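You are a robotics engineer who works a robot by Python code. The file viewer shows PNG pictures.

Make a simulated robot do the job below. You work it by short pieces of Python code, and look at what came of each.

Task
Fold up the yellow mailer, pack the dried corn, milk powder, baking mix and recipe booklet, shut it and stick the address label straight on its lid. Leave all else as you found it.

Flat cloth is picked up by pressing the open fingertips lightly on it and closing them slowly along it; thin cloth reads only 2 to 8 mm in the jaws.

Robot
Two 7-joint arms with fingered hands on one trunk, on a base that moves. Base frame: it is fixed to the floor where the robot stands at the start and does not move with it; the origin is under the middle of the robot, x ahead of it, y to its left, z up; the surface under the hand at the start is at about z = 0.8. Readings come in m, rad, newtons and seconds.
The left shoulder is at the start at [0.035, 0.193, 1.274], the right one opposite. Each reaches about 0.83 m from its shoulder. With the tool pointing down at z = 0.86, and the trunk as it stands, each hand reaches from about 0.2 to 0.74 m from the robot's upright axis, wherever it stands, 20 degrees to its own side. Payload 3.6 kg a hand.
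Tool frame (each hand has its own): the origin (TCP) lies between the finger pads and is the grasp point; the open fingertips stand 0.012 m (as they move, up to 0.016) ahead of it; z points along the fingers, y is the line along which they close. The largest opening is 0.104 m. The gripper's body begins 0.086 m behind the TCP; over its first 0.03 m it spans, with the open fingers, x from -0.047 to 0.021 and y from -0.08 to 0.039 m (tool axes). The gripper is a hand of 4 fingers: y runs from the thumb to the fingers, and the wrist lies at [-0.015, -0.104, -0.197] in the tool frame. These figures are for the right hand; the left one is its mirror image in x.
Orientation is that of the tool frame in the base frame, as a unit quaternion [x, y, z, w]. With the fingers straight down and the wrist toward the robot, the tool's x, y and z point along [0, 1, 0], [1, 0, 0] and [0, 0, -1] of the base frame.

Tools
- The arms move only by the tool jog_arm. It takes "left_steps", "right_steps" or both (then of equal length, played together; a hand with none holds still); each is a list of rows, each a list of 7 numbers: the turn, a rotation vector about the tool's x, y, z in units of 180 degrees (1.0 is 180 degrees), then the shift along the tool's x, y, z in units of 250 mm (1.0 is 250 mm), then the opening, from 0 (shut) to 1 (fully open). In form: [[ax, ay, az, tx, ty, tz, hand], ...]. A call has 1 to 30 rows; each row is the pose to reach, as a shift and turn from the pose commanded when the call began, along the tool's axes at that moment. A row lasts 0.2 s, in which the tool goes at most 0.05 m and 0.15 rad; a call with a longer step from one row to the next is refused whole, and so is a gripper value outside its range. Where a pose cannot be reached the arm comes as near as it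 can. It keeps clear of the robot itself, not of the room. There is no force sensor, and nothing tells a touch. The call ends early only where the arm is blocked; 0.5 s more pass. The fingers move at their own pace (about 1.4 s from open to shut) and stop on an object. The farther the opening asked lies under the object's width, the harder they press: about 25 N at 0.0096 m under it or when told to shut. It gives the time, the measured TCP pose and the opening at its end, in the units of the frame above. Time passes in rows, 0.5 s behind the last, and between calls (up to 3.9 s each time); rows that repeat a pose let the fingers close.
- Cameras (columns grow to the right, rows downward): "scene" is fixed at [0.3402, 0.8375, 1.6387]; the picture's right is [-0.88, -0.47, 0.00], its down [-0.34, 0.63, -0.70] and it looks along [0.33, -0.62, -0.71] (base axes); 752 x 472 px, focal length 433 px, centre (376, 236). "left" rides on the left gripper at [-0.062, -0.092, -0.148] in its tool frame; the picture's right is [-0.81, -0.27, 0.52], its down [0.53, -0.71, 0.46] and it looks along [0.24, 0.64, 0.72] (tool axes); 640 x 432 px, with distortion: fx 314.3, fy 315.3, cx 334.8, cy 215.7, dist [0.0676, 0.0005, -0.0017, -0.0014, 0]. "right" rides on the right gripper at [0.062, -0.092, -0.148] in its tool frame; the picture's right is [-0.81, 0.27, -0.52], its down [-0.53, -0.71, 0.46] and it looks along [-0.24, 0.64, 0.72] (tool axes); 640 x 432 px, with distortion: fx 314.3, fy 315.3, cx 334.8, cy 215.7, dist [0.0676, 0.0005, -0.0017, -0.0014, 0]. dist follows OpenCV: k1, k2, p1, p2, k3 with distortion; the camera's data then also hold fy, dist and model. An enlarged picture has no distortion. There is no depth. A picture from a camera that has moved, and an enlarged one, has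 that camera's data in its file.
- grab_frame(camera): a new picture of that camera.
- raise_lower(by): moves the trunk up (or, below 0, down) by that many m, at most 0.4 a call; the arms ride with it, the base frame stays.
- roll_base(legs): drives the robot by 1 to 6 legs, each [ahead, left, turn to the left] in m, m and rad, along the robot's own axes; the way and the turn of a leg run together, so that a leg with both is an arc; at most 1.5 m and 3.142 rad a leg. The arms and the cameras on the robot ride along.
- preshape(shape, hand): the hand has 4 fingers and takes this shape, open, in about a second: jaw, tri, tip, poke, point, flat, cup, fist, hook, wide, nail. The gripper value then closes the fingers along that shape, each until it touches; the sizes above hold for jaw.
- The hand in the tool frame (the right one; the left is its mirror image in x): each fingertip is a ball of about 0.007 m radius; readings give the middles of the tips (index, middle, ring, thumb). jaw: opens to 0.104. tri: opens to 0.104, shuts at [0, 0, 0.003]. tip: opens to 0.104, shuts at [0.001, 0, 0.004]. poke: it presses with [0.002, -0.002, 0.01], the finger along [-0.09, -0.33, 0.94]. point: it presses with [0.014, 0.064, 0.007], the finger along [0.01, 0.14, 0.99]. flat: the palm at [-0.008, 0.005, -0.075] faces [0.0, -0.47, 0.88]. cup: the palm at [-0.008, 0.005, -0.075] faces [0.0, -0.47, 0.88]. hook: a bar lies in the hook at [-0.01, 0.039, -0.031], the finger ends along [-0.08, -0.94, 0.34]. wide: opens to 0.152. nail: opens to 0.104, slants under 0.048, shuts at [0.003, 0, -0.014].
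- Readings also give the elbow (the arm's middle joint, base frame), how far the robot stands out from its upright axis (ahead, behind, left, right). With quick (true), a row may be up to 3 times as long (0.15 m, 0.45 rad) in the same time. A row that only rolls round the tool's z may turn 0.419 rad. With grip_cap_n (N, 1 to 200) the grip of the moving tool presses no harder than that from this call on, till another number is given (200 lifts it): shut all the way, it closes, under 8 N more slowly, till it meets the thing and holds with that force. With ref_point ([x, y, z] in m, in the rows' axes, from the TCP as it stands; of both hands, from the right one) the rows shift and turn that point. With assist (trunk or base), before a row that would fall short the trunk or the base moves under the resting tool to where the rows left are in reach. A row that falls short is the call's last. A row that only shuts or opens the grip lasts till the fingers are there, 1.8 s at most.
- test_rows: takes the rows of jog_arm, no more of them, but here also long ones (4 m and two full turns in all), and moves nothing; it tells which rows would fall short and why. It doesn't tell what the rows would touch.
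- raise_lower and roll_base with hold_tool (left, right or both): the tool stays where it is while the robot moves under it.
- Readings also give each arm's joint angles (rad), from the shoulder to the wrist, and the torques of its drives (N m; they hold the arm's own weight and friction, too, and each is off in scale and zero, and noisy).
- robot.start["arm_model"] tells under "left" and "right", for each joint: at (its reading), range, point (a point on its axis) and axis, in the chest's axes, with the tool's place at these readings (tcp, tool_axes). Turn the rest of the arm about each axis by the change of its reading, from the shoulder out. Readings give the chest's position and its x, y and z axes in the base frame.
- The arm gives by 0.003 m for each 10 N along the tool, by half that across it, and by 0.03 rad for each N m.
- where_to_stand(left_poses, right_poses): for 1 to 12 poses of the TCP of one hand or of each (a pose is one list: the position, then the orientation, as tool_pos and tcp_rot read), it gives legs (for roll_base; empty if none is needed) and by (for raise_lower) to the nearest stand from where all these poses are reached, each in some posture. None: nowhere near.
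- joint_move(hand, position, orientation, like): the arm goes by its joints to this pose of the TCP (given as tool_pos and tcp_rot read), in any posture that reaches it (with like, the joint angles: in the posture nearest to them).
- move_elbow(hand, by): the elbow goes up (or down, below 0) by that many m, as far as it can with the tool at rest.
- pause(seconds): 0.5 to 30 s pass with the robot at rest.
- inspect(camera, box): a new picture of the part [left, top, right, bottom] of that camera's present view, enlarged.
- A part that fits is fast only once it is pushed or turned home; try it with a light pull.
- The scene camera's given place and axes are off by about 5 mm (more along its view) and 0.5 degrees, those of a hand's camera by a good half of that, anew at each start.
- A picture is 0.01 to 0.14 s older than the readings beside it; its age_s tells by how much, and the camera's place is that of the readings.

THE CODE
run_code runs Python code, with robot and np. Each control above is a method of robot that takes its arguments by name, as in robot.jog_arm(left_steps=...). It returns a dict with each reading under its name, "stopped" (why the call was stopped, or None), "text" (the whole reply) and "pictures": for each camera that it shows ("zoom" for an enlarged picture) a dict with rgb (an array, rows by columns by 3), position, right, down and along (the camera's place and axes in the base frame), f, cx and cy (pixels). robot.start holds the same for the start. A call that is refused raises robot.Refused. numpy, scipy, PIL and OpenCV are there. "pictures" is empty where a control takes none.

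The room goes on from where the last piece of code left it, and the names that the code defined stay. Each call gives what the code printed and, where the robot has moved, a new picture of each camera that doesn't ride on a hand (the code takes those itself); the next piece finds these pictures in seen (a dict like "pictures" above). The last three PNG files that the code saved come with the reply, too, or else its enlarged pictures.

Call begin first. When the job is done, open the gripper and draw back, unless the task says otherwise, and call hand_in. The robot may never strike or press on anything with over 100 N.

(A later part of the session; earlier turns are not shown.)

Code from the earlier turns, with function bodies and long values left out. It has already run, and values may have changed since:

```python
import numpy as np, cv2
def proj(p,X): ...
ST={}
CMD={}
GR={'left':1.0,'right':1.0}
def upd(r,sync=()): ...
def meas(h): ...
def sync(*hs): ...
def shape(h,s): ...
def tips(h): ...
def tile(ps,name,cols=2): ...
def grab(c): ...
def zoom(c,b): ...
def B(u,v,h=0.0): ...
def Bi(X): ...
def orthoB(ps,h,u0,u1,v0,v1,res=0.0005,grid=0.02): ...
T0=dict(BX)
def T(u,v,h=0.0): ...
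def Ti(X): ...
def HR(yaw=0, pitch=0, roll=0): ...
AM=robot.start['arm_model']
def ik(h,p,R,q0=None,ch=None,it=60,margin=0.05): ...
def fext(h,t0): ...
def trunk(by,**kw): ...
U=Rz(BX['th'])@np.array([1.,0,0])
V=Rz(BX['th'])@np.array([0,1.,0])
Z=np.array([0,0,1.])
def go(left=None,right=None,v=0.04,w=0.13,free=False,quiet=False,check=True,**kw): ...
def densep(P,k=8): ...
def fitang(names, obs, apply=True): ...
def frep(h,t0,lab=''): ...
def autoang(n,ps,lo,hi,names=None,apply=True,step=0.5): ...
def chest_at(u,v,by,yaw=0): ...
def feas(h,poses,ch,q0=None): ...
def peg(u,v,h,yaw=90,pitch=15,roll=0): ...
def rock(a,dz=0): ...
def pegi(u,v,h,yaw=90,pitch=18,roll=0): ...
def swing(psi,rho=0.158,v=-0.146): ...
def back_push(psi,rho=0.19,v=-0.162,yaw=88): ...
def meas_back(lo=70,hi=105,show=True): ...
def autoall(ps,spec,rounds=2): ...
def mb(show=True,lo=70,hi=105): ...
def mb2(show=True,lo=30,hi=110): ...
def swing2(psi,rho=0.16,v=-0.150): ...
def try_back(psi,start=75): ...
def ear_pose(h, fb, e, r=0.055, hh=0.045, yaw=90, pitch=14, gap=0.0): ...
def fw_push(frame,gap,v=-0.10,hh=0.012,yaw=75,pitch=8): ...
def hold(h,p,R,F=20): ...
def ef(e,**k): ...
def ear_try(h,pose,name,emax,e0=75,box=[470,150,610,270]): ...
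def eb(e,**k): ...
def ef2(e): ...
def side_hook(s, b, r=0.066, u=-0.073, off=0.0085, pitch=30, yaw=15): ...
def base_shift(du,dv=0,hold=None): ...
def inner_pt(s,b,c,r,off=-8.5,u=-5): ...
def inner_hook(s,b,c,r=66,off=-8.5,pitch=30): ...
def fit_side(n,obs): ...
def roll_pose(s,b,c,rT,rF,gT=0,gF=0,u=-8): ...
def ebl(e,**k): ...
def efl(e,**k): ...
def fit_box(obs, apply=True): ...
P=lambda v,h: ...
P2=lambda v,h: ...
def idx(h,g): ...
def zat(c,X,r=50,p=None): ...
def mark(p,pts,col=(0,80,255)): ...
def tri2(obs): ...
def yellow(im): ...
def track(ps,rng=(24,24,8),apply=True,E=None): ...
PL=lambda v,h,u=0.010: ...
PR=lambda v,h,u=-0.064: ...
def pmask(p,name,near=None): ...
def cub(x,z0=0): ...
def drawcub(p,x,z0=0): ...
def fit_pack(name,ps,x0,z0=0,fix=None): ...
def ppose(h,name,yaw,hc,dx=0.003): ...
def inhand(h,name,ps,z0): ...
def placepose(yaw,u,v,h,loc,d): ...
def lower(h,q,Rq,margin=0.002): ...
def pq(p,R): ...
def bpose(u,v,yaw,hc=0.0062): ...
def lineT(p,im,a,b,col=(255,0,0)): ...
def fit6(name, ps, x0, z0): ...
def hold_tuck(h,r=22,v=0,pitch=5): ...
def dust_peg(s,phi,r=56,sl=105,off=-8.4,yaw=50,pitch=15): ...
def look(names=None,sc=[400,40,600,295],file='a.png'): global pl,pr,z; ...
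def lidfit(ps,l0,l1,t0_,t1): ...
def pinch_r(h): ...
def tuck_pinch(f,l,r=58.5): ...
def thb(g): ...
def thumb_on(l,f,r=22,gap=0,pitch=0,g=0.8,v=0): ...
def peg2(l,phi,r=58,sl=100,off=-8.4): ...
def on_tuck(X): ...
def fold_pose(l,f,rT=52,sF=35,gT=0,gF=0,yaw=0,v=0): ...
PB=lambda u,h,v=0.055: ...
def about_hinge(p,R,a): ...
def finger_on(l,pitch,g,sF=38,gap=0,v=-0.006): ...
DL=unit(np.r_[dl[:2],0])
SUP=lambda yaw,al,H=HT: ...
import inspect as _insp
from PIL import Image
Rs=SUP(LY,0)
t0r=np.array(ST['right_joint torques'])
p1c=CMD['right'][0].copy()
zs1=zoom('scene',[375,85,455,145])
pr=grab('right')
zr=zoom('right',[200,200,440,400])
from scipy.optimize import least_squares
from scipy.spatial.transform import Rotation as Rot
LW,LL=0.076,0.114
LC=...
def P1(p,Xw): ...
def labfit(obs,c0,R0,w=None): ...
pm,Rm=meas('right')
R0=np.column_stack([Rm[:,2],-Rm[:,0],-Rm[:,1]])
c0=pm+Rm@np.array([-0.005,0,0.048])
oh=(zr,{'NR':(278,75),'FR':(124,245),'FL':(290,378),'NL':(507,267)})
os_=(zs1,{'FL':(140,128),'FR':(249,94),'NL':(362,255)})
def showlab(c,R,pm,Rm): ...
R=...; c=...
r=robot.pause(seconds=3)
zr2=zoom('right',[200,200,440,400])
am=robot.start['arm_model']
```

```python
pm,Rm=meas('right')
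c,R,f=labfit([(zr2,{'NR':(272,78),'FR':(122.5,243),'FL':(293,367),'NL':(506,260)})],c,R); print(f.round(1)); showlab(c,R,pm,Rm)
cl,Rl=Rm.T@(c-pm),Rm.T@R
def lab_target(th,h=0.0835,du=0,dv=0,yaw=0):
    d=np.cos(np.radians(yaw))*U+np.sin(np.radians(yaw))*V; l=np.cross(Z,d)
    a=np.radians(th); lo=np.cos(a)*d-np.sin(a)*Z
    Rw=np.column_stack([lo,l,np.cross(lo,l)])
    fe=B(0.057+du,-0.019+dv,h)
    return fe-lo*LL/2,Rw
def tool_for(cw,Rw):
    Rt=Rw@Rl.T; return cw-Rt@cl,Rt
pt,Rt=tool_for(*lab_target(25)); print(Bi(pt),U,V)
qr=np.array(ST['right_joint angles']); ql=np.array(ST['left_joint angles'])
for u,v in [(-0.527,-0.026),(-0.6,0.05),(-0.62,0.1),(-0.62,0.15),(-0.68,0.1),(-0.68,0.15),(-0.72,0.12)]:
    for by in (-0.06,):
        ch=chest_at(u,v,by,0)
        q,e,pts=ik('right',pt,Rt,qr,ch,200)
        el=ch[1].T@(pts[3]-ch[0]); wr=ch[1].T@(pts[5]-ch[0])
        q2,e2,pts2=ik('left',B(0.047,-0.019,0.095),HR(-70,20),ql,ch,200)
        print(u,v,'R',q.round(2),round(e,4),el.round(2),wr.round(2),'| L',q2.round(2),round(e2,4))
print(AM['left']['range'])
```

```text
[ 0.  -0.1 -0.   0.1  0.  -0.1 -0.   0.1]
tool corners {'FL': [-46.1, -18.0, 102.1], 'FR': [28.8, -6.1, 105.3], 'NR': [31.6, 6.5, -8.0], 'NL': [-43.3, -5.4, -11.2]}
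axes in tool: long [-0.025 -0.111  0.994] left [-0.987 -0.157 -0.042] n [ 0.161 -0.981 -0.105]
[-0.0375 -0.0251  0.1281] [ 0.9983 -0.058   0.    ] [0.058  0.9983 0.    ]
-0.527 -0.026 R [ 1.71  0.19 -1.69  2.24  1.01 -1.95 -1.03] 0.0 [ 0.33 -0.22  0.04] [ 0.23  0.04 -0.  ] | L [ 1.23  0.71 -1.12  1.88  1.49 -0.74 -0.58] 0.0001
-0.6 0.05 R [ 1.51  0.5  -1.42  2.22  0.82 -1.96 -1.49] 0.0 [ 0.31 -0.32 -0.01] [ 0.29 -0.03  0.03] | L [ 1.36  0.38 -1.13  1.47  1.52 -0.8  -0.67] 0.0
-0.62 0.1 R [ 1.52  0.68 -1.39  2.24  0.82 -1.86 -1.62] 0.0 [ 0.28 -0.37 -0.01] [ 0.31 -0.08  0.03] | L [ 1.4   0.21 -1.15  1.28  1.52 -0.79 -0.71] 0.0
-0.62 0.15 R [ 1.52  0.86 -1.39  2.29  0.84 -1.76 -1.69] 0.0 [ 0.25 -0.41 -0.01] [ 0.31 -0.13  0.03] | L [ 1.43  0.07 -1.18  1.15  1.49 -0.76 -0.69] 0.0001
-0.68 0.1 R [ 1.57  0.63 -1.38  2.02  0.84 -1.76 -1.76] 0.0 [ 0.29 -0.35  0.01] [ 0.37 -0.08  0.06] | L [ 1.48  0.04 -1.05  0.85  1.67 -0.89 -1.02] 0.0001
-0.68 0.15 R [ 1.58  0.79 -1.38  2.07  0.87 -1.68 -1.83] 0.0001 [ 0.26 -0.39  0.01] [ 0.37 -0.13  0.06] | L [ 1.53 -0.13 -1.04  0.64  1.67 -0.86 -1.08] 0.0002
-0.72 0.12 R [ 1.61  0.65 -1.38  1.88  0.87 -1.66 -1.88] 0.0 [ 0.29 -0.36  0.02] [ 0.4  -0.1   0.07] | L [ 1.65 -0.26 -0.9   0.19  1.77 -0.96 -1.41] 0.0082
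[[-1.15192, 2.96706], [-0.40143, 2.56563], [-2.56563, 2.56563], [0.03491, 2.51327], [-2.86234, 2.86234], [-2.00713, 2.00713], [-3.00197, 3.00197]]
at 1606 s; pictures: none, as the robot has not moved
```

```python
for u,v in [(-0.6,0.1),(-0.63,0.12),(-0.66,0.12),(-0.62,0.16)]:
  for by,yaw in [(-0.06,0),(0,0),(-0.06,-0.2),(0,-0.2)]:
        ch=chest_at(u,v,by,yaw if abs(T0['th'])<1 else np.degrees(yaw))
        q,e,pts=ik('right',pt,Rt,qr,ch,200)
        q1,e1,_=ik('right',pt-U*0.08+Z*0.01,Rt,q,ch,200)
        el=ch[1].T@(pts[3]-ch[0]); wr=ch[1].T@(pts[5]-ch[0])
        q2,e2,pts2=ik('left',B(0.047,-0.019,0.095),HR(-70,20),ql,ch,200)
        print(u,v,by,yaw,'R',q.round(2),round(e,4),q1[[3,5]].round(2),round(e1,4),wr.round(2),'| L',q2.round(2),round(e2,4))
print(T0)
```

```text
-0.6 0.1 -0.06 0 R [ 1.5   0.68 -1.39  2.31  0.82 -1.89 -1.57] 0.0001 [ 2.46 -1.96] 0.0163 [ 0.29 -0.08  0.03] | L [ 1.39  0.25 -1.17  1.39  1.46 -0.77 -0.61] 0.0001
-0.6 0.1 0 0 R [ 1.3   0.67 -1.52  2.11  0.68 -1.69 -1.62] 0.0 [ 2.35 -1.87] 0.0 [ 0.34 -0.08 -0.07] | L [ 1.22  0.15 -1.24  1.06  1.71 -0.68 -0.98] 0.0002
-0.6 0.1 -0.06 -0.2 R [ 1.53  0.45 -1.43  2.16  0.79 -1.88 -1.69] 0.0002 [ 2.41 -1.96] 0.0001 [ 0.3  -0.02  0.03] | L [ 1.32  0.53 -1.11  1.6   1.38 -0.71 -0.45] 0.0001
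-0.6 0.1 0 -0.2 R [ 1.34  0.45 -1.55  1.97  0.68 -1.67 -1.74] 0.0 [ 2.23 -1.84] 0.0 [ 0.35 -0.02 -0.07] | L [ 1.19  0.44 -1.24  1.3   1.64 -0.57 -0.79] 0.0001
-0.63 0.12 -0.06 0 R [ 1.53  0.74 -1.39  2.23  0.83 -1.8  -1.67] 0.0 [ 2.46 -1.96] 0.0046 [ 0.32 -0.1   0.04] | L [ 1.43  0.13 -1.15  1.17  1.53 -0.79 -0.74] 0.0
-0.63 0.12 0 0 R [ 1.34  0.71 -1.51  2.03  0.71 -1.61 -1.7 ] 0.0 [ 2.29 -1.78] 0.0 [ 0.37 -0.1  -0.07] | L [ 1.27 -0.02 -1.16  0.74  1.78 -0.76 -1.17] 0.0001
-0.63 0.12 -0.06 -0.2 R [ 1.57  0.49 -1.42  2.07  0.81 -1.79 -1.78] 0.0 [ 2.34 -1.96] 0.0001 [ 0.33 -0.03  0.04] | L [ 1.36  0.43 -1.1   1.41  1.45 -0.73 -0.57] 0.0
-0.63 0.12 0 -0.2 R [ 1.37  0.47 -1.54  1.88  0.71 -1.59 -1.82] 0.0 [ 2.17 -1.75] 0.0002 [ 0.38 -0.03 -0.06] | L [ 1.21  0.31 -1.17  1.08  1.72 -0.64 -0.94] 0.0
-0.66 0.12 -0.06 0 R [ 1.56  0.72 -1.38  2.12  0.85 -1.76 -1.74] 0.0 [ 2.39 -1.93] 0.0 [ 0.35 -0.1   0.05] | L [ 1.46  0.05 -1.09  0.96  1.61 -0.84 -0.91] 0.0
-0.66 0.12 0 0 R [ 1.36  0.67 -1.5   1.92  0.74 -1.56 -1.77] 0.0001 [ 2.2  -1.72] 0.0002 [ 0.4  -0.1  -0.06] | L [ 1.38 -0.25 -1.    0.19  1.9  -0.89 -1.53] 0.0025
-0.66 0.12 -0.06 -0.2 R [ 1.59  0.46 -1.41  1.95  0.82 -1.74 -1.85] 0.0 [ 2.24 -1.91] 0.0002 [ 0.36 -0.02  0.06] | L [ 1.4   0.37 -1.06  1.25  1.55 -0.77 -0.72] 0.0
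-0.66 0.12 0 -0.2 R [ 1.4   0.43 -1.53  1.76  0.74 -1.54 -1.89] 0.0 [ 2.06 -1.7 ] 0.0002 [ 0.41 -0.02 -0.05] | L [ 1.24  0.22 -1.09  0.86  1.79 -0.73 -1.12] 0.0
-0.62 0.16 -0.06 0 R [ 1.53  0.89 -1.39  2.3   0.84 -1.74 -1.71] 0.0 [ 2.46 -1.93] 0.0235 [ 0.31 -0.14  0.03] | L [ 1.44  0.04 -1.18  1.12  1.48 -0.75 -0.69] 0.0002
-0.62 0.16 0 0 R [ 1.33  0.84 -1.52  2.1   0.71 -1.55 -1.74] 0.0 [ 2.37 -1.71] 0.0002 [ 0.36 -0.14 -0.07] | L [ 1.28 -0.12 -1.18  0.66  1.77 -0.72 -1.16] 0.0001
-0.62 0.16 -0.06 -0.2 R [ 1.57  0.63 -1.42  2.15  0.83 -1.74 -1.82] 0.0 [ 2.43 -1.9 ] 0.0002 [ 0.33 -0.07  0.04] | L [ 1.39  0.33 -1.14  1.37  1.38 -0.71 -0.49] 0.0001
-0.62 0.16 0 -0.2 R [ 1.38  0.6  -1.54  1.95  0.72 -1.54 -1.86] 0.0 [ 2.24 -1.69] 0.0002 [ 0.38 -0.07 -0.06] | L [ 1.24  0.22 -1.21  1.03  1.67 -0.6  -0.88] 0.0002
{'O': array([0.5936, 0.0119, 0.8   ]), 'th': np.float64(6.8141252870229545)}
at 1606 s; pictures: none, as the robot has not moved
```

```python
trunk(0.06); sync()
print(ST['chest position'],ST['right_fingertips'])
x,y,hd=ST['robot x, y, heading']
tg=T(-0.62,0.14,0)[:2]-np.array([x,y]); 
hd1=np.radians(T0['th'])-0.2; dth=hd1-hd
# leg is an arc: express the chord in the mid-way axes
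a=hd+dth/2
leg=[tg[0]*np.cos(a)+tg[1]*np.sin(a),-tg[0]*np.sin(a)+tg[1]*np.cos(a),dth]
print(leg)
r=upd(robot.roll_base(legs=[[float(v) for v in leg]])); sync()
print(r['stopped'],Ti(np.r_[ST['robot x, y, heading'][:2],0.8]),np.degrees(ST['robot x, y, heading'][2])-T0['th'])
print(Bi(meas('right')[0]),Bi(meas('left')[0]),ST['right_fingertips'])
zr3=zoom('right',[200,200,440,400]); Image.fromarray(zr3['rgb']).save('a.png')
```

```text
None [-0.495, 0.041] [-0.3722 -0.0716  0.4775]
[0.0926, -0.0754, 1.2775] [[0.0081, 0.0043, 0.0035], [-0.0109, 0.0033, 0.0021], [-0.0281, 0.0027, 0.0], [0.0013, -0.005, 0.0023]]
[np.float64(-0.10869166923776208), np.float64(0.15626040445678965), np.float64(-0.2040710780980458)]
None [-0.6158  0.1408  0.    ] -11.455083427582622
[ 0.1841 -0.2745  0.194 ] [-0.1221  0.2754  0.2585] [[0.0064, 0.0056, 0.0039], [-0.0106, 0.0034, 0.0026], [-0.0276, 0.0, -0.0012], [0.0013, -0.005, 0.0023]]
at 1610 s; pictures: scene, a.png
```

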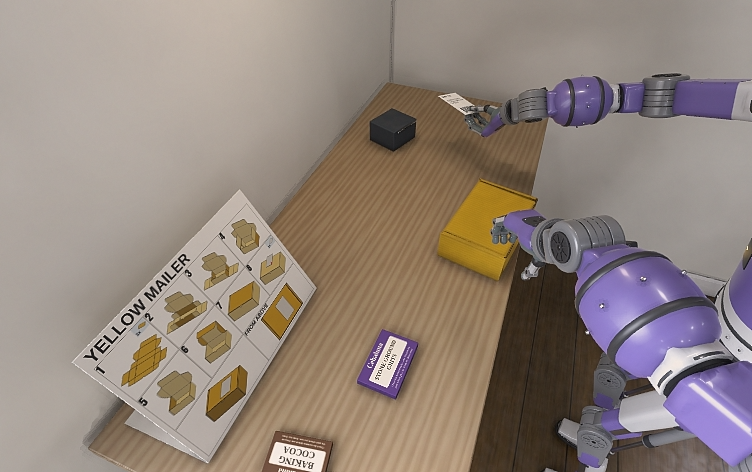

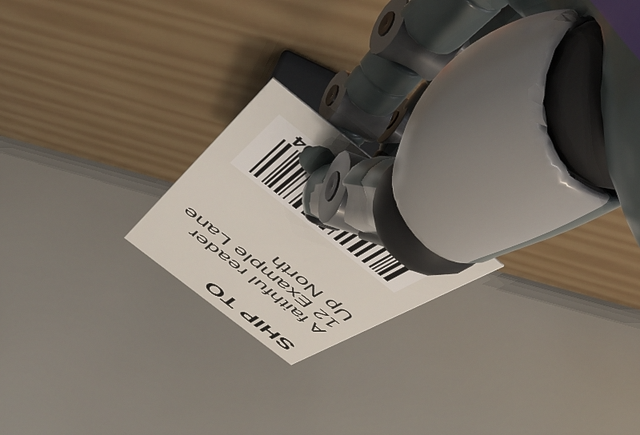

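```python
pt,Rt=tool_for(*lab_target(25))
go(right=[(pt+Z*0.05,Rt,0.0)],v=0.025,w=0.08)
go(left=[(B(0.04,0.12,0.19),HR(-65,20),0.3)],v=0.035)
print(ST['right_fingertips'])
prr=grab('right'); pll=grab('left'); zs=zoom('scene',[420,150,570,290])
Image.fromarray(prr['rgb']).save('a.png'); Image.fromarray(pll['rgb']).save('b.png'); Image.fromarray(zs['rgb']).save('c.png')
```

```text
right p [ 0.4297 -0.0481  0.9775] err mm [ 0.3  0.2 -0.6] deg 0.4 w 0.0 q [ 1.3   0.54 -1.32  2.04  0.71 -1.78 -1.92] tq [12.6  1.9  6.3  2.3 -0.4  0.1 -0. ]
left p [0.5133 0.0949 0.989 ] err mm [-1.9  2.9 -1. ] deg 0.1 w 0.0323 q [ 1.08  0.63 -0.8   1.55  1.49 -0.9  -0.65] tq [12.6  2.   8.3  3.5  0.6  0.5  0. ]
[[0.0054, 0.0053, 0.004], [-0.0106, 0.0034, 0.0026], [-0.0276, 0.0, -0.0012], [0.0005, -0.0048, 0.0022]]
at 1615 s; pictures: scene, a.png, b.png, c.png
```

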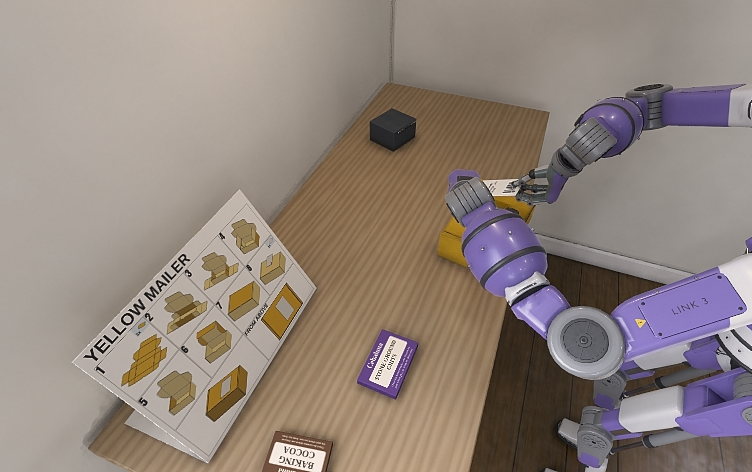

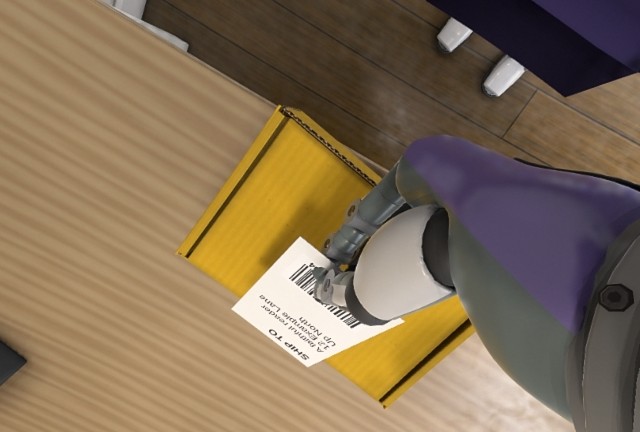

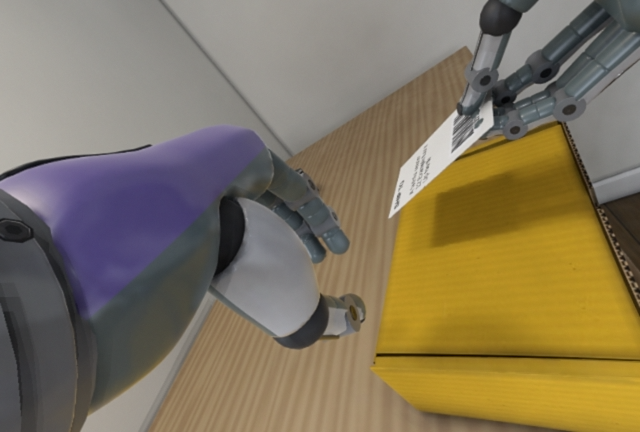

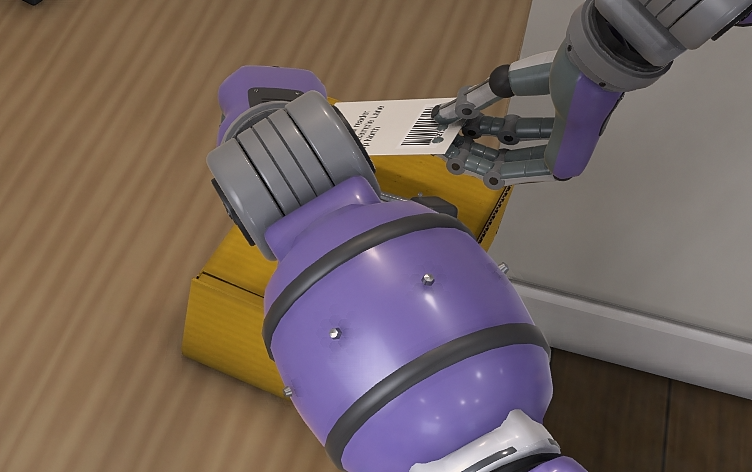

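```python
zb=zoom('right',[130,90,610,420]); zl=zoom('right',[200,200,440,400])
o=orthoB([zb],0.083,-0.11,0.11,-0.15,0.15,res=0.0003,grid=0.02)
print(type(o), getattr(o,'shape',None))
Image.fromarray(zl['rgb']).save('b.png')
try: tile([o],'a.png',cols=1)
except Exception as e:
    print(e); Image.fromarray(o).save('a.png')
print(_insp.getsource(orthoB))
```

```text
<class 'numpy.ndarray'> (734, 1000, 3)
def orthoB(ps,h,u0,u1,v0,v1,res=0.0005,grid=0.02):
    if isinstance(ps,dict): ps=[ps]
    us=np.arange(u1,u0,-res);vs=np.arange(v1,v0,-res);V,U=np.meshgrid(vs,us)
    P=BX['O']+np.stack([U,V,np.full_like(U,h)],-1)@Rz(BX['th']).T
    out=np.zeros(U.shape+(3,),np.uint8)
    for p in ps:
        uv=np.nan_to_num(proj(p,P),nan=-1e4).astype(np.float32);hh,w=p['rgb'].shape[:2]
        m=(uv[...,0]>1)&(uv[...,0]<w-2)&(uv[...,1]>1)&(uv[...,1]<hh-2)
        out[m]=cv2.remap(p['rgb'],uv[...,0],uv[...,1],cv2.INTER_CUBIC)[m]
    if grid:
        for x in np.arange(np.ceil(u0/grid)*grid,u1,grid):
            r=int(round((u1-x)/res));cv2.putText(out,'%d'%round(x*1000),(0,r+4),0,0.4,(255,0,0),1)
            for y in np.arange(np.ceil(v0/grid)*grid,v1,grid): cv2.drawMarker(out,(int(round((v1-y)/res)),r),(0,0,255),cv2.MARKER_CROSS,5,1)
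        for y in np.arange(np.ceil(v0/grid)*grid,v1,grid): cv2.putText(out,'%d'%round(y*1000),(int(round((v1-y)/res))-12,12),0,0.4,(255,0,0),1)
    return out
at 1615 s; pictures: b.png, a.png
```

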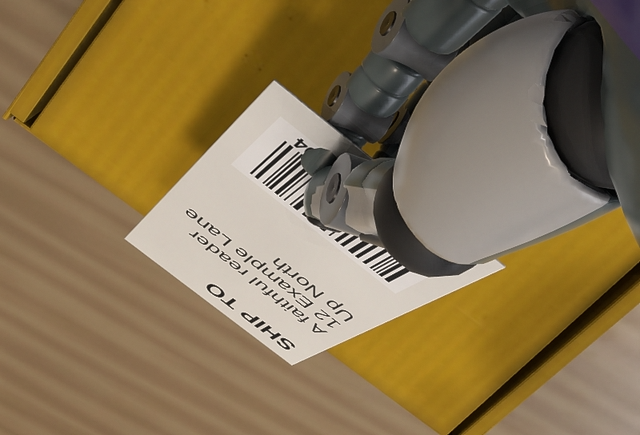

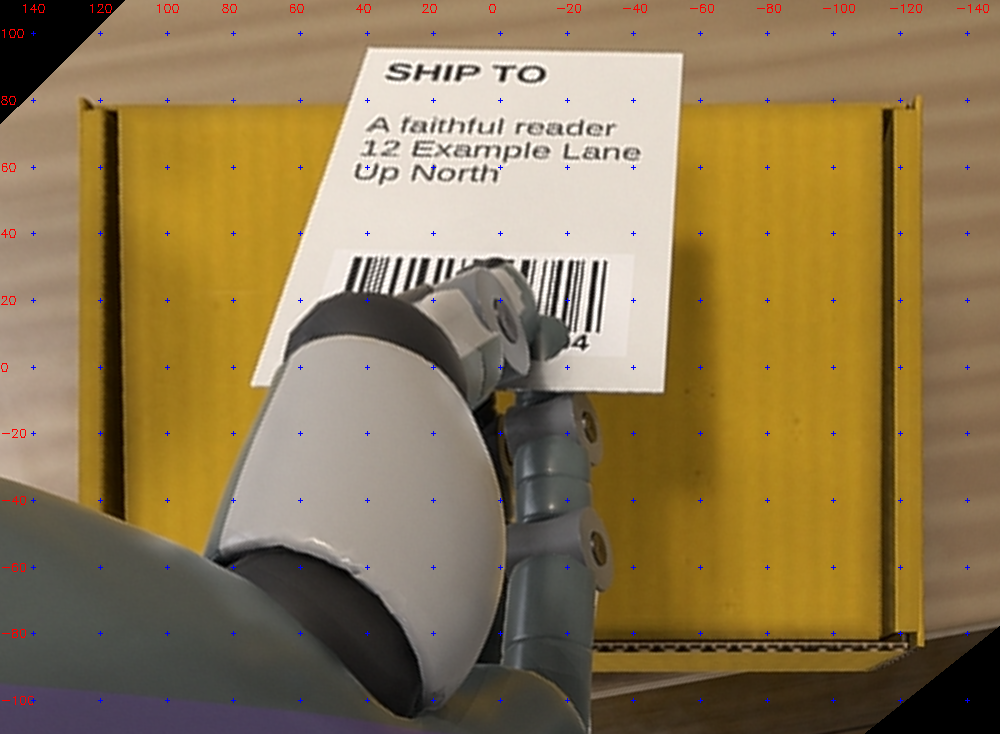

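```python
pm,Rm=meas('right')
c,R,f=labfit([(zl,{'NR':(274,81),'FR':(124,238),'FL':(293,365),'NL':(505,266)})],pm+Rm@cl,Rm@Rl); print(f.round(1)); showlab(c,R,pm,Rm)
print({k:(Bi(c+R@v)*1000).round(1).tolist() for k,v in LC.items()})
cl,Rl=Rm.T@(c-pm),Rm.T@R
for nm,a,b in [('PIP',(571,108),(495,181)),('DIP',(513,127),(456,167)),('NL',(495,124),(446,155))]:
    r_=tri2([(pll,a),(zs,b)]); Xw=r_[0] if isinstance(r_,tuple) else r_
    print(nm,(Bi(Xw)*1000).round(1),(Rm.T@(Xw-pm)*1000).round(1))
zll=zoom('left',[370,20,640,230]); 
m=mark(zll,[c+R@v for v in LC.values()])
print(type(m))
Image.fromarray(m if isinstance(m,np.ndarray) else m['rgb']).save('a.png')
```

```text
[-0.  -0.1  0.2  0.3 -0.2 -0.2  0.1  0.1]
tool corners {'FL': [-46.5, -16.3, 101.0], 'FR': [28.4, -3.5, 103.5], 'NR': [30.3, 7.1, -10.0], 'NL': [-44.6, -5.8, -12.5]}
axes in tool: long [-0.017 -0.092  0.996] left [-0.985 -0.169 -0.033] n [ 0.171 -0.981 -0.088]
{'FL': [55.1, 19.7, 132.2], 'FR': [54.2, -56.3, 132.3], 'NR': [-48.5, -55.0, 181.9], 'NL': [-47.5, 21.0, 181.8]}
PIP [-84.6   6.3 162.8] [-34.9  31.7 -33.9]
DIP [-56.4  13.1 168.9] [-39.3  11.  -13.2]
NL [-48.4  15.8 177.7] [-40.1  -0.9 -10.9]
<class 'numpy.ndarray'>
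at 1615 s; pictures: a.png
```

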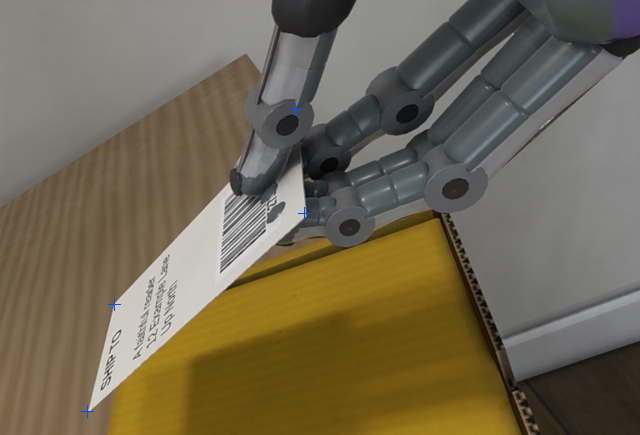

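```python
shape('left','poke')
print(ST['left_fingertips'],ST['left_shape'],GR)
pt,Rt=tool_for(*lab_target(22,du=-0.002))
go(right=[(pt+Z*0.006,Rt,0.0)],v=0.015,w=0.05)
PK=np.array([-0.002,-0.002,0.010])
RL=HR(-65,20)
go(left=[(B(0.045,0.02,0.135)-RL@PK,RL,GR['left'])],v=0.03)
zl=zoom('right',[200,200,440,400]); pll=grab('left')
Image.fromarray(zl['rgb']).save('a.png'); Image.fromarray(pll['rgb']).save('b.png')
print([(Bi(t)*1000).round(1) for t in tips('left')],ST['right_fingertips'])
```

```text
left poke 0.0 [[-0.0014, 0.0019, 0.0037], [0.0085, -0.004, -0.0438], [0.0246, -0.0075, -0.0502], [-0.0109, 0.0009, -0.0385]]
[[-0.0014, 0.0019, 0.0037], [0.0085, -0.004, -0.0438], [0.0246, -0.0075, -0.0502], [-0.0109, 0.0009, -0.0385]] poke {'left': 1.0, 'right': 0.0}
right p [ 0.4264 -0.0484  0.9272] err mm [-0.4  1.  -1.6] deg 0.1 w 0.0 q [ 1.22  0.56 -1.41  2.    0.53 -1.65 -1.89] tq [11.5  2.3  5.6  3.5 -0.5  0.1  0. ]
left p [ 0.5155 -0.0051  0.9454] err mm [-0.2  0.8  0.3] deg 0.1 w 0.0 q [ 1.1   0.39 -0.92  1.39  1.32 -0.78 -0.57] tq [12.6  0.1  7.2  4.3  0.5  0.6  0.1]
[array([ 44.5,  21.1, 142.7]), array([ 45. ,  45.6, 188.8]), array([ 57.7,  56.8, 194.3]), array([ 33.4,  35.5, 182.9])] [[0.0045, 0.0047, 0.0037], [-0.0109, 0.0031, 0.0018], [-0.0276, 0.0, -0.0012], [-0.0009, -0.0051, 0.0015]]
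at 1619 s; pictures: scene, a.png, b.png
```

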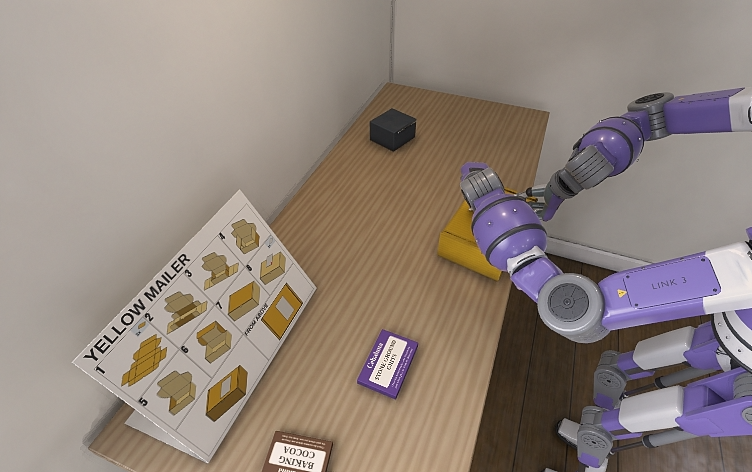

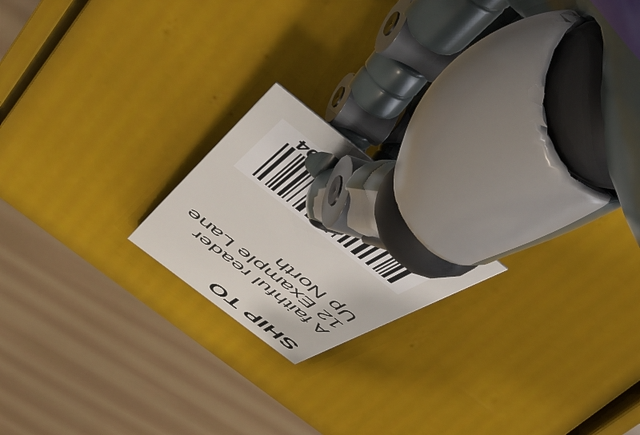

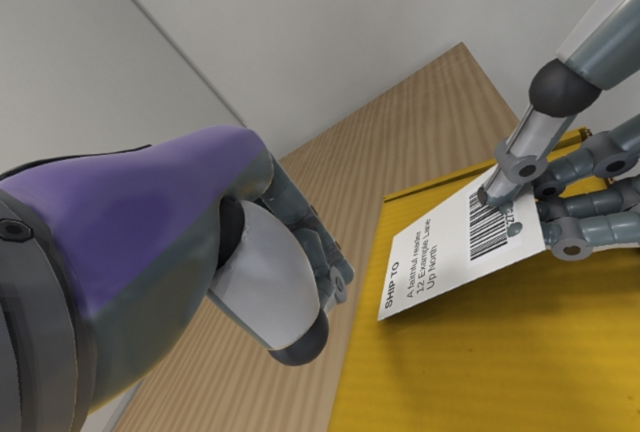

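```python
pm,Rm=meas('right')
c,R,f=labfit([(zl,{'NR':(277,82),'FR':(128,238),'FL':(295,364),'NL':(508,269)})],pm+Rm@cl,Rm@Rl); print(f.round(1)); showlab(c,R,pm,Rm)
print({k:(Bi(c+R@v)*1000).round(1).tolist() for k,v in LC.items()})
cl,Rl=Rm.T@(c-pm),Rm.T@R
zb=zoom('right',[80,90,600,430]); zll=zoom('left',[340,160,640,370])
o=orthoB([zb],0.083,-0.11,0.11,-0.15,0.15,res=0.0003,grid=0.02); Image.fromarray(o).save('a.png')
Image.fromarray(mark(zll,[c+R@v for v in LC.values()])).save('b.png')
```

```text
[-0.  0. -0. -0. -0.  0.  0. -0.]
tool corners {'FL': [-46.5, -18.4, 101.9], 'FR': [28.3, -5.3, 104.6], 'NR': [30.8, 4.2, -8.9], 'NL': [-44.1, -8.8, -11.6]}
axes in tool: long [-0.021 -0.084  0.996] left [-0.985 -0.171 -0.035] n [ 0.174 -0.982 -0.079]
{'FL': [56.4, 20.5, 89.9], 'FR': [56.4, -55.5, 89.5], 'NR': [-49.0, -55.8, 132.9], 'NL': [-49.0, 20.2, 133.3]}
at 1619 s; pictures: a.png, b.png
```

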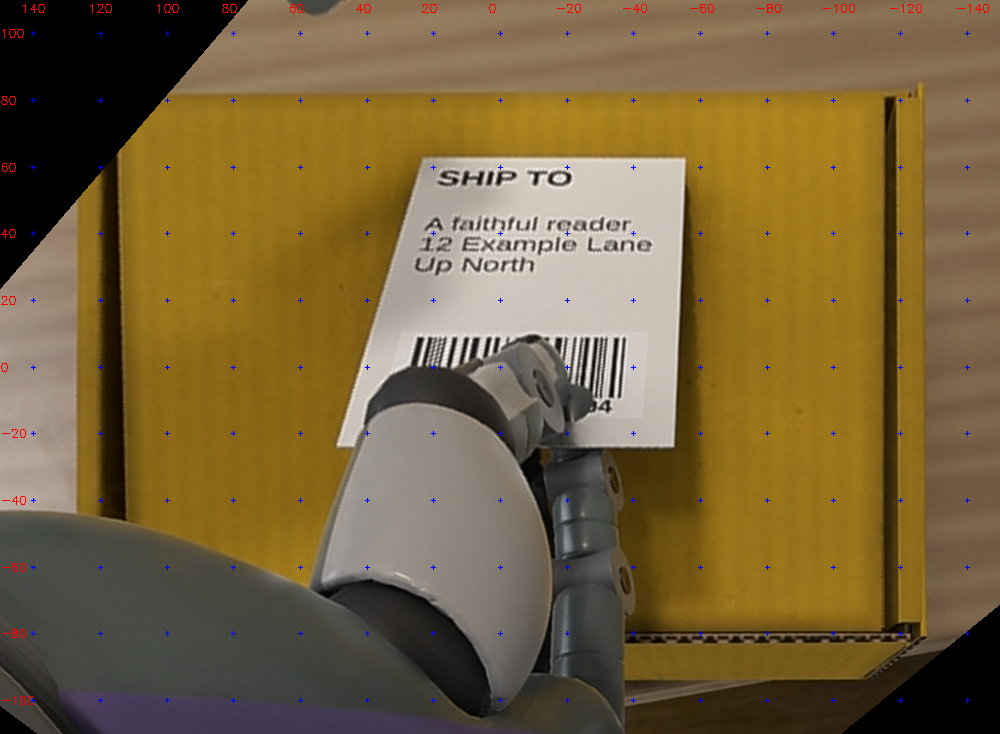

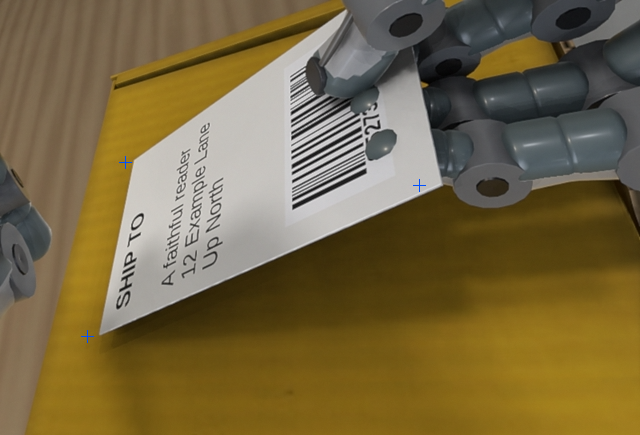

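```python
pr0,Rr0=CMD['right'][0].copy(),CMD['right'][1].copy()
t0r=np.array(ST['right_joint torques'])
pr1=pr0-Z*0.006-V*0.001
go(right=[(pr1,Rr0,0.0)],v=0.003)
print(fext('right',t0r),ST['right_fingertips'])
TL=np.array(ST['left_fingertips'][0])
def ltip(u,v,h,R=None):
    R=RL if R is None else R
    return B(u,v,h+0.007)-R@TL
go(left=[(ltip(0.046,-0.019,0.098),RL,GR['left'])],v=0.015)
zl=zoom('right',[200,200,440,400]); zll=zoom('left',[300,160,640,400])
Image.fromarray(zl['rgb']).save('a.png'); Image.fromarray(zll['rgb']).save('b.png')
print([(Bi(t)*1000).round(1) for t in tips('left')],ST['right_fingertips'])
```

```text
right p [ 0.425  -0.0501  0.9231] err mm [-1.8  0.3  0.3] deg 0.1 w 0.0 q [ 1.21  0.56 -1.42  2.    0.52 -1.63 -1.89] tq [11.7  2.3  5.6  3.3 -0.4  0.1  0. ]
[ 0.8767 -0.1149 -1.2145] [[0.0045, 0.0047, 0.0037], [-0.0109, 0.0031, 0.0018], [-0.0276, 0.0, -0.0012], [-0.0009, -0.0051, 0.0015]]
left p [ 0.5136 -0.0444  0.9078] err mm [-1.1  0.8  0.1] deg 0.1 w 0.0 q [ 1.08  0.27 -0.96  1.24  1.28 -0.71 -0.63] tq [13.  -0.6  6.6  4.3  0.4  0.6  0.1]
[array([ 44.9, -18.2, 105.1]), array([ 45.4,   6.3, 151.2]), array([ 58.1,  17.5, 156.7]), array([ 33.7,  -3.9, 145.3])] [[0.0045, 0.0047, 0.0037], [-0.0109, 0.0031, 0.0018], [-0.0276, 0.0, -0.0012], [-0.0009, -0.0051, 0.0015]]
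at 1621 s; pictures: scene, a.png, b.png
```

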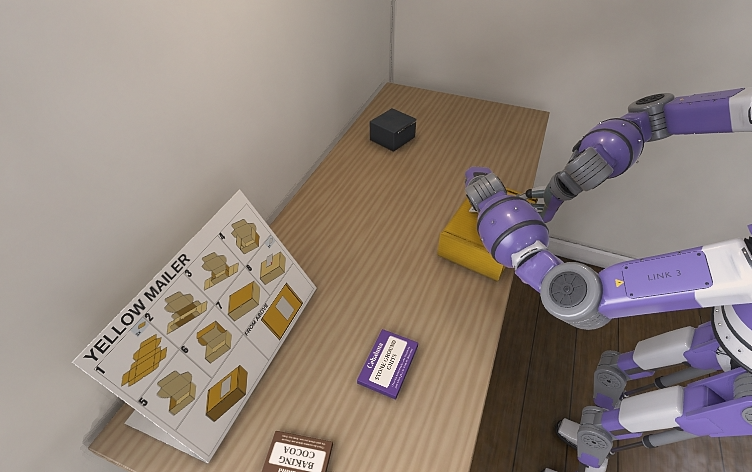

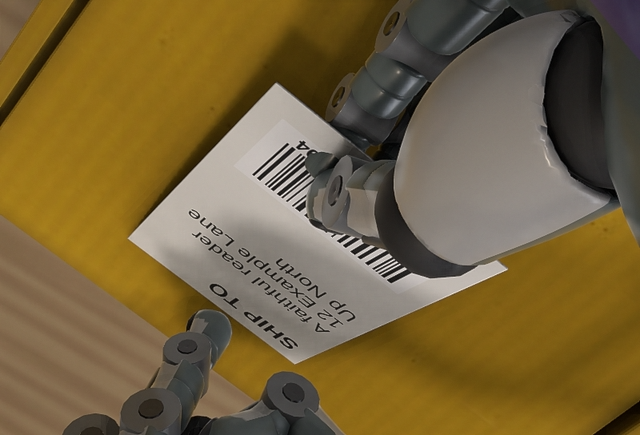

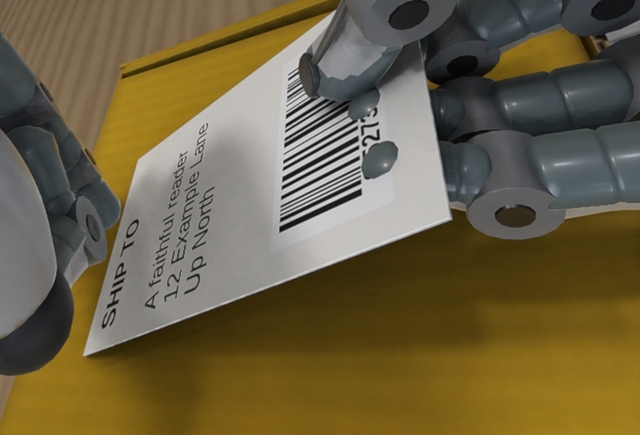

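```python
pr1=pr1-Z*0.004
go(right=[(pr1,Rr0,0.0)],v=0.002)
go(left=[(ltip(0.044,-0.019,0.092),RL,GR['left'])],v=0.004)
zl=zoom('right',[200,200,440,400]); zll=zoom('left',[300,160,640,400])
Image.fromarray(zl['rgb']).save('a.png'); Image.fromarray(zll['rgb']).save('b.png')
print([(Bi(t)*1000).round(1) for t in tips('left')],ST['right_fingertips'])
```

```text
right p [ 0.4255 -0.0493  0.9193] err mm [-1.3  1.1  0.5] deg 0.2 w 0.0 q [ 1.2   0.56 -1.42  1.99  0.51 -1.62 -1.89] tq [11.   2.2  5.4  3.4 -0.3  0.1 -0. ]
left p [ 0.5118 -0.0437  0.9003] err mm [-0.9  1.4 -1.4] deg 0.1 w 0.0 q [ 1.07  0.27 -0.96  1.23  1.28 -0.7  -0.64] tq [13.7 -1.3  6.6  4.3  0.5  0.5  0.1]
[array([ 43.1, -17.6,  97.6]), array([ 43.5,   6.9, 143.7]), array([ 56.3,  18.1, 149.2]), array([ 31.9,  -3.3, 137.8])] [[0.0045, 0.0047, 0.0037], [-0.0109, 0.0031, 0.0018], [-0.0276, 0.0, -0.0012], [-0.0002, -0.0048, 0.0018]]
at 1623 s; pictures: scene, a.png, b.png
```

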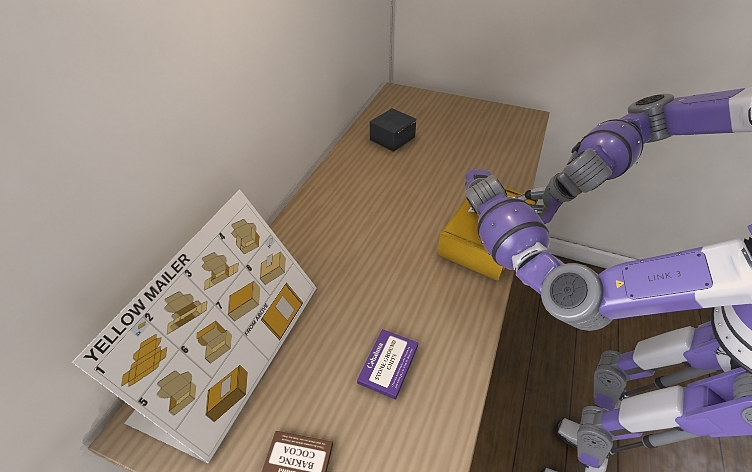

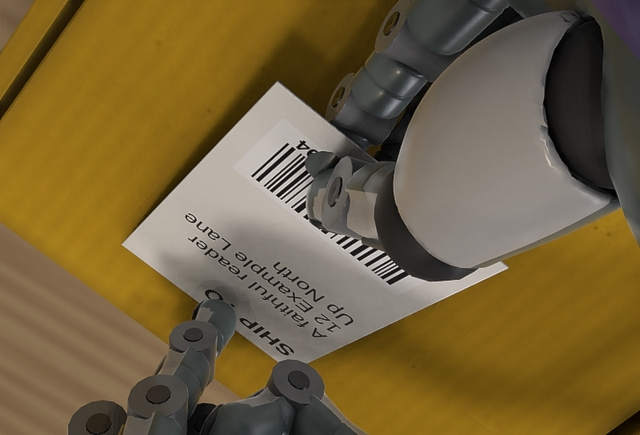

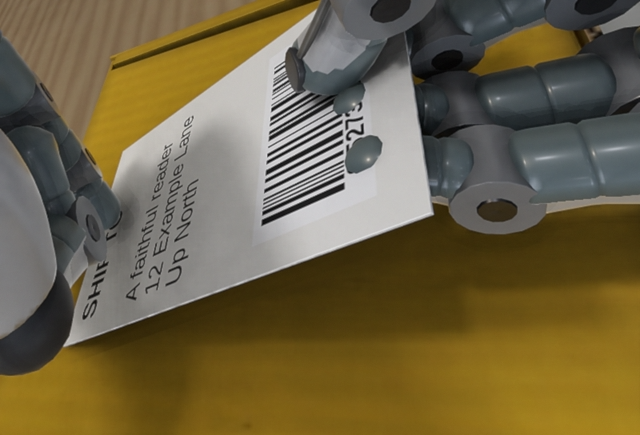

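```python
t0l=np.array(ST['left_joint torques'])
for h_ in (0.0905,0.089,0.0875):
    go(left=[(ltip(0.0445,-0.019,h_),RL,GR['left'])],v=0.002,quiet=True)
    print(h_,(Bi(tips('left')[0])*1000).round(1),ST['left_fingertips'][0],fext('left',t0l).round(1),ST['right_fingertips'])
zl=zoom('right',[200,200,440,400]); zll=zoom('left',[300,160,640,400])
Image.fromarray(zl['rgb']).save('a.png'); Image.fromarray(zll['rgb']).save('b.png')
```

```text
0.0905 [ 43.9 -18.1  97. ] [-0.0021, 0.0002, 0.0029] [-0.6  1.3  1. ] [[0.0045, 0.0047, 0.0037], [-0.0109, 0.0031, 0.0018], [-0.0276, 0.0, -0.0012], [-0.0002, -0.0048, 0.0018]]
0.089 [ 43.7 -17.2  95.2] [-0.0021, 0.0002, 0.0029] [0.1 0.3 0.1] [[0.0045, 0.0047, 0.0037], [-0.0109, 0.0031, 0.0018], [-0.0276, 0.0, -0.0012], [-0.0002, -0.0048, 0.0018]]
0.0875 [ 44.5 -21.3  94.4] [-0.0022, 0.0028, 0.0035] [-0.4  1.5  1.5] [[0.0045, 0.0047, 0.0037], [-0.0109, 0.0031, 0.0018], [-0.0276, 0.0, -0.0012], [-0.0002, -0.0048, 0.0018]]
at 1625 s; pictures: scene, a.png, b.png
```

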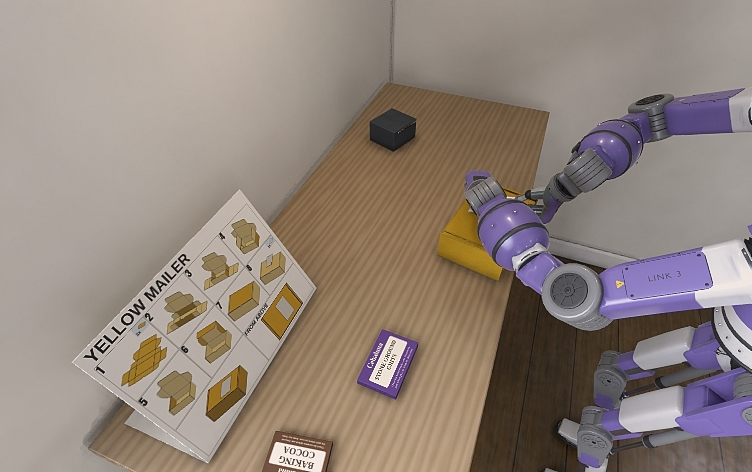

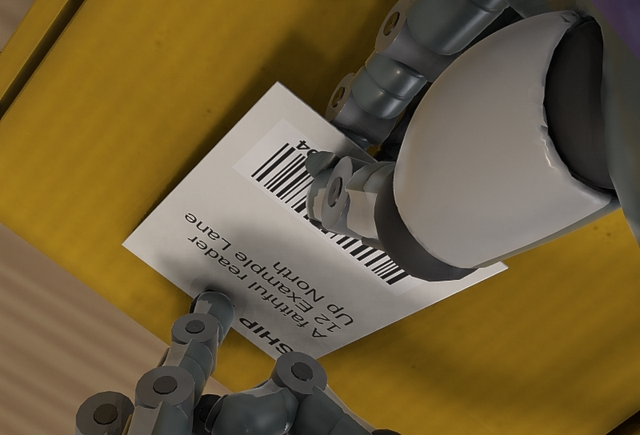

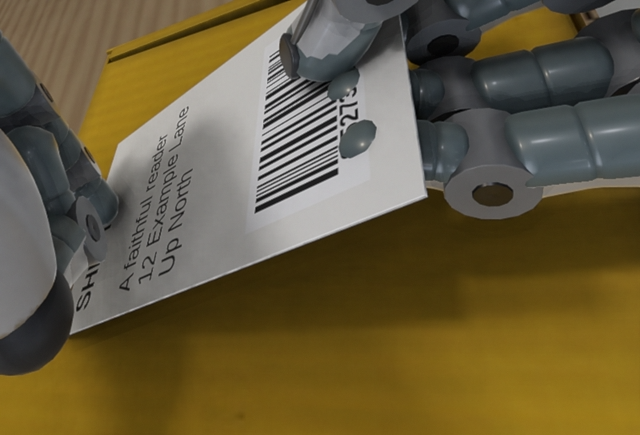

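```python
for h_ in (0.0865,0.0855):
    go(left=[(ltip(0.0445,-0.019,h_),RL,GR['left'])],v=0.002,quiet=True)
    print(h_,(Bi(tips('left')[0])*1000).round(1),ST['left_fingertips'][0],fext('left',t0l).round(1),ST['right_fingertips'])
zl=zoom('right',[200,200,440,400]); zll=zoom('left',[300,160,640,400])
Image.fromarray(zl['rgb']).save('a.png'); Image.fromarray(zll['rgb']).save('b.png')
```

```text
0.0865 [ 45.3 -20.2  93.1] [-0.0015, 0.0028, 0.0042] [0.2 0.8 2.6] [[0.0053, 0.0045, 0.0032], [-0.0109, 0.0031, 0.0018], [-0.0276, 0.0, -0.0012], [-0.0002, -0.0048, 0.0018]]
0.0855 [ 44.  -19.6  94. ] [-0.0024, 0.0016, 0.003] [0.8 2.  5. ] [[0.0053, 0.0045, 0.0032], [-0.0109, 0.0031, 0.0018], [-0.0276, 0.0, -0.0012], [-0.0002, -0.0048, 0.0018]]
at 1626 s; pictures: scene, a.png, b.png
```

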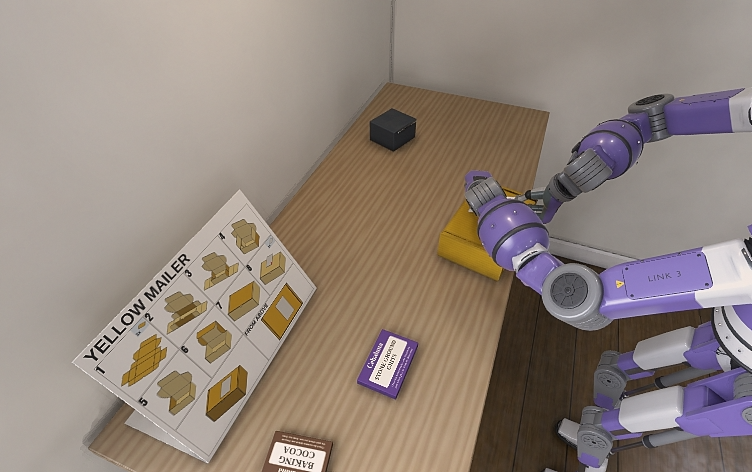

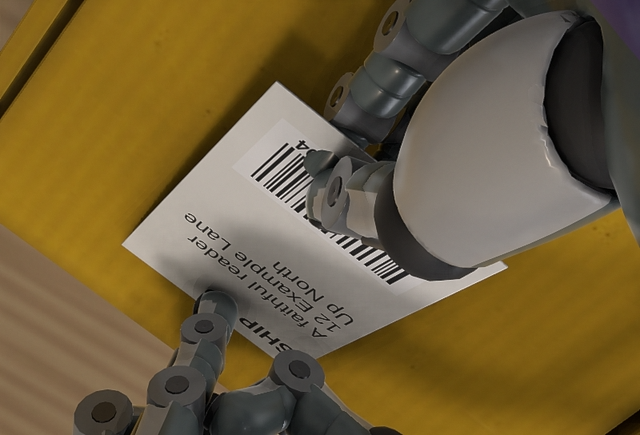

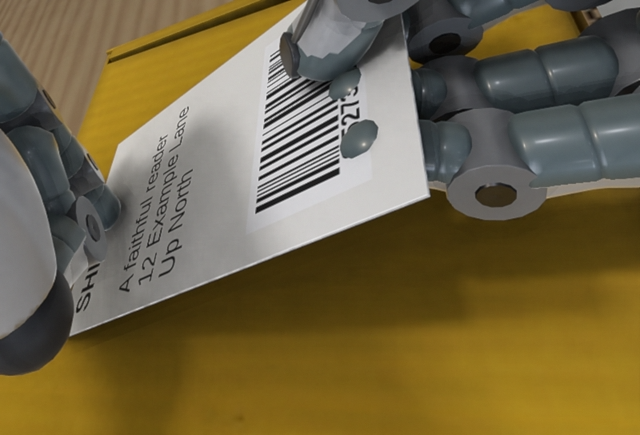

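```python
t0r=np.array(ST['right_joint torques'])
pr2=pr1+Z*0.002
go(right=[(pr2,Rr0,0.04)],v=0.002)
pr2=pr1+Z*0.004
go(right=[(pr2,Rr0,0.08)],v=0.002)
print(fext('right',t0r).round(1),ST['right_fingertips'],fext('left',t0l).round(1),(Bi(tips('left')[0])*1000).round(1))
zl=zoom('right',[200,200,440,400]); zll=zoom('left',[300,160,640,400])
Image.fromarray(zl['rgb']).save('a.png'); Image.fromarray(zll['rgb']).save('b.png')
```

```text
right p [ 0.4245 -0.0486  0.9208] err mm [-2.3  1.8 -0. ] deg 0.1 w 0.0 q [ 1.2   0.56 -1.42  1.99  0.52 -1.63 -1.89] tq [12.5  1.1  6.3  3.1 -0.5  0.  -0. ]
right p [ 0.4253 -0.0482  0.9219] err mm [-1.5  2.2 -0.9] deg 0.1 w 0.0085 q [ 1.21  0.56 -1.42  1.99  0.52 -1.63 -1.89] tq [12.4  2.2  6.3  3.4 -0.4 -0.1  0. ]
[ 1.7 -0.3 -2.1] [[0.0059, 0.0117, 0.0036], [-0.0111, 0.0082, 0.0027], [-0.0277, 0.006, 0.0004], [-0.0004, -0.0093, 0.0013]] [1.1 0.2 4. ] [ 43.9 -19.4  93.9]
at 1627 s; pictures: scene, a.png, b.png
```

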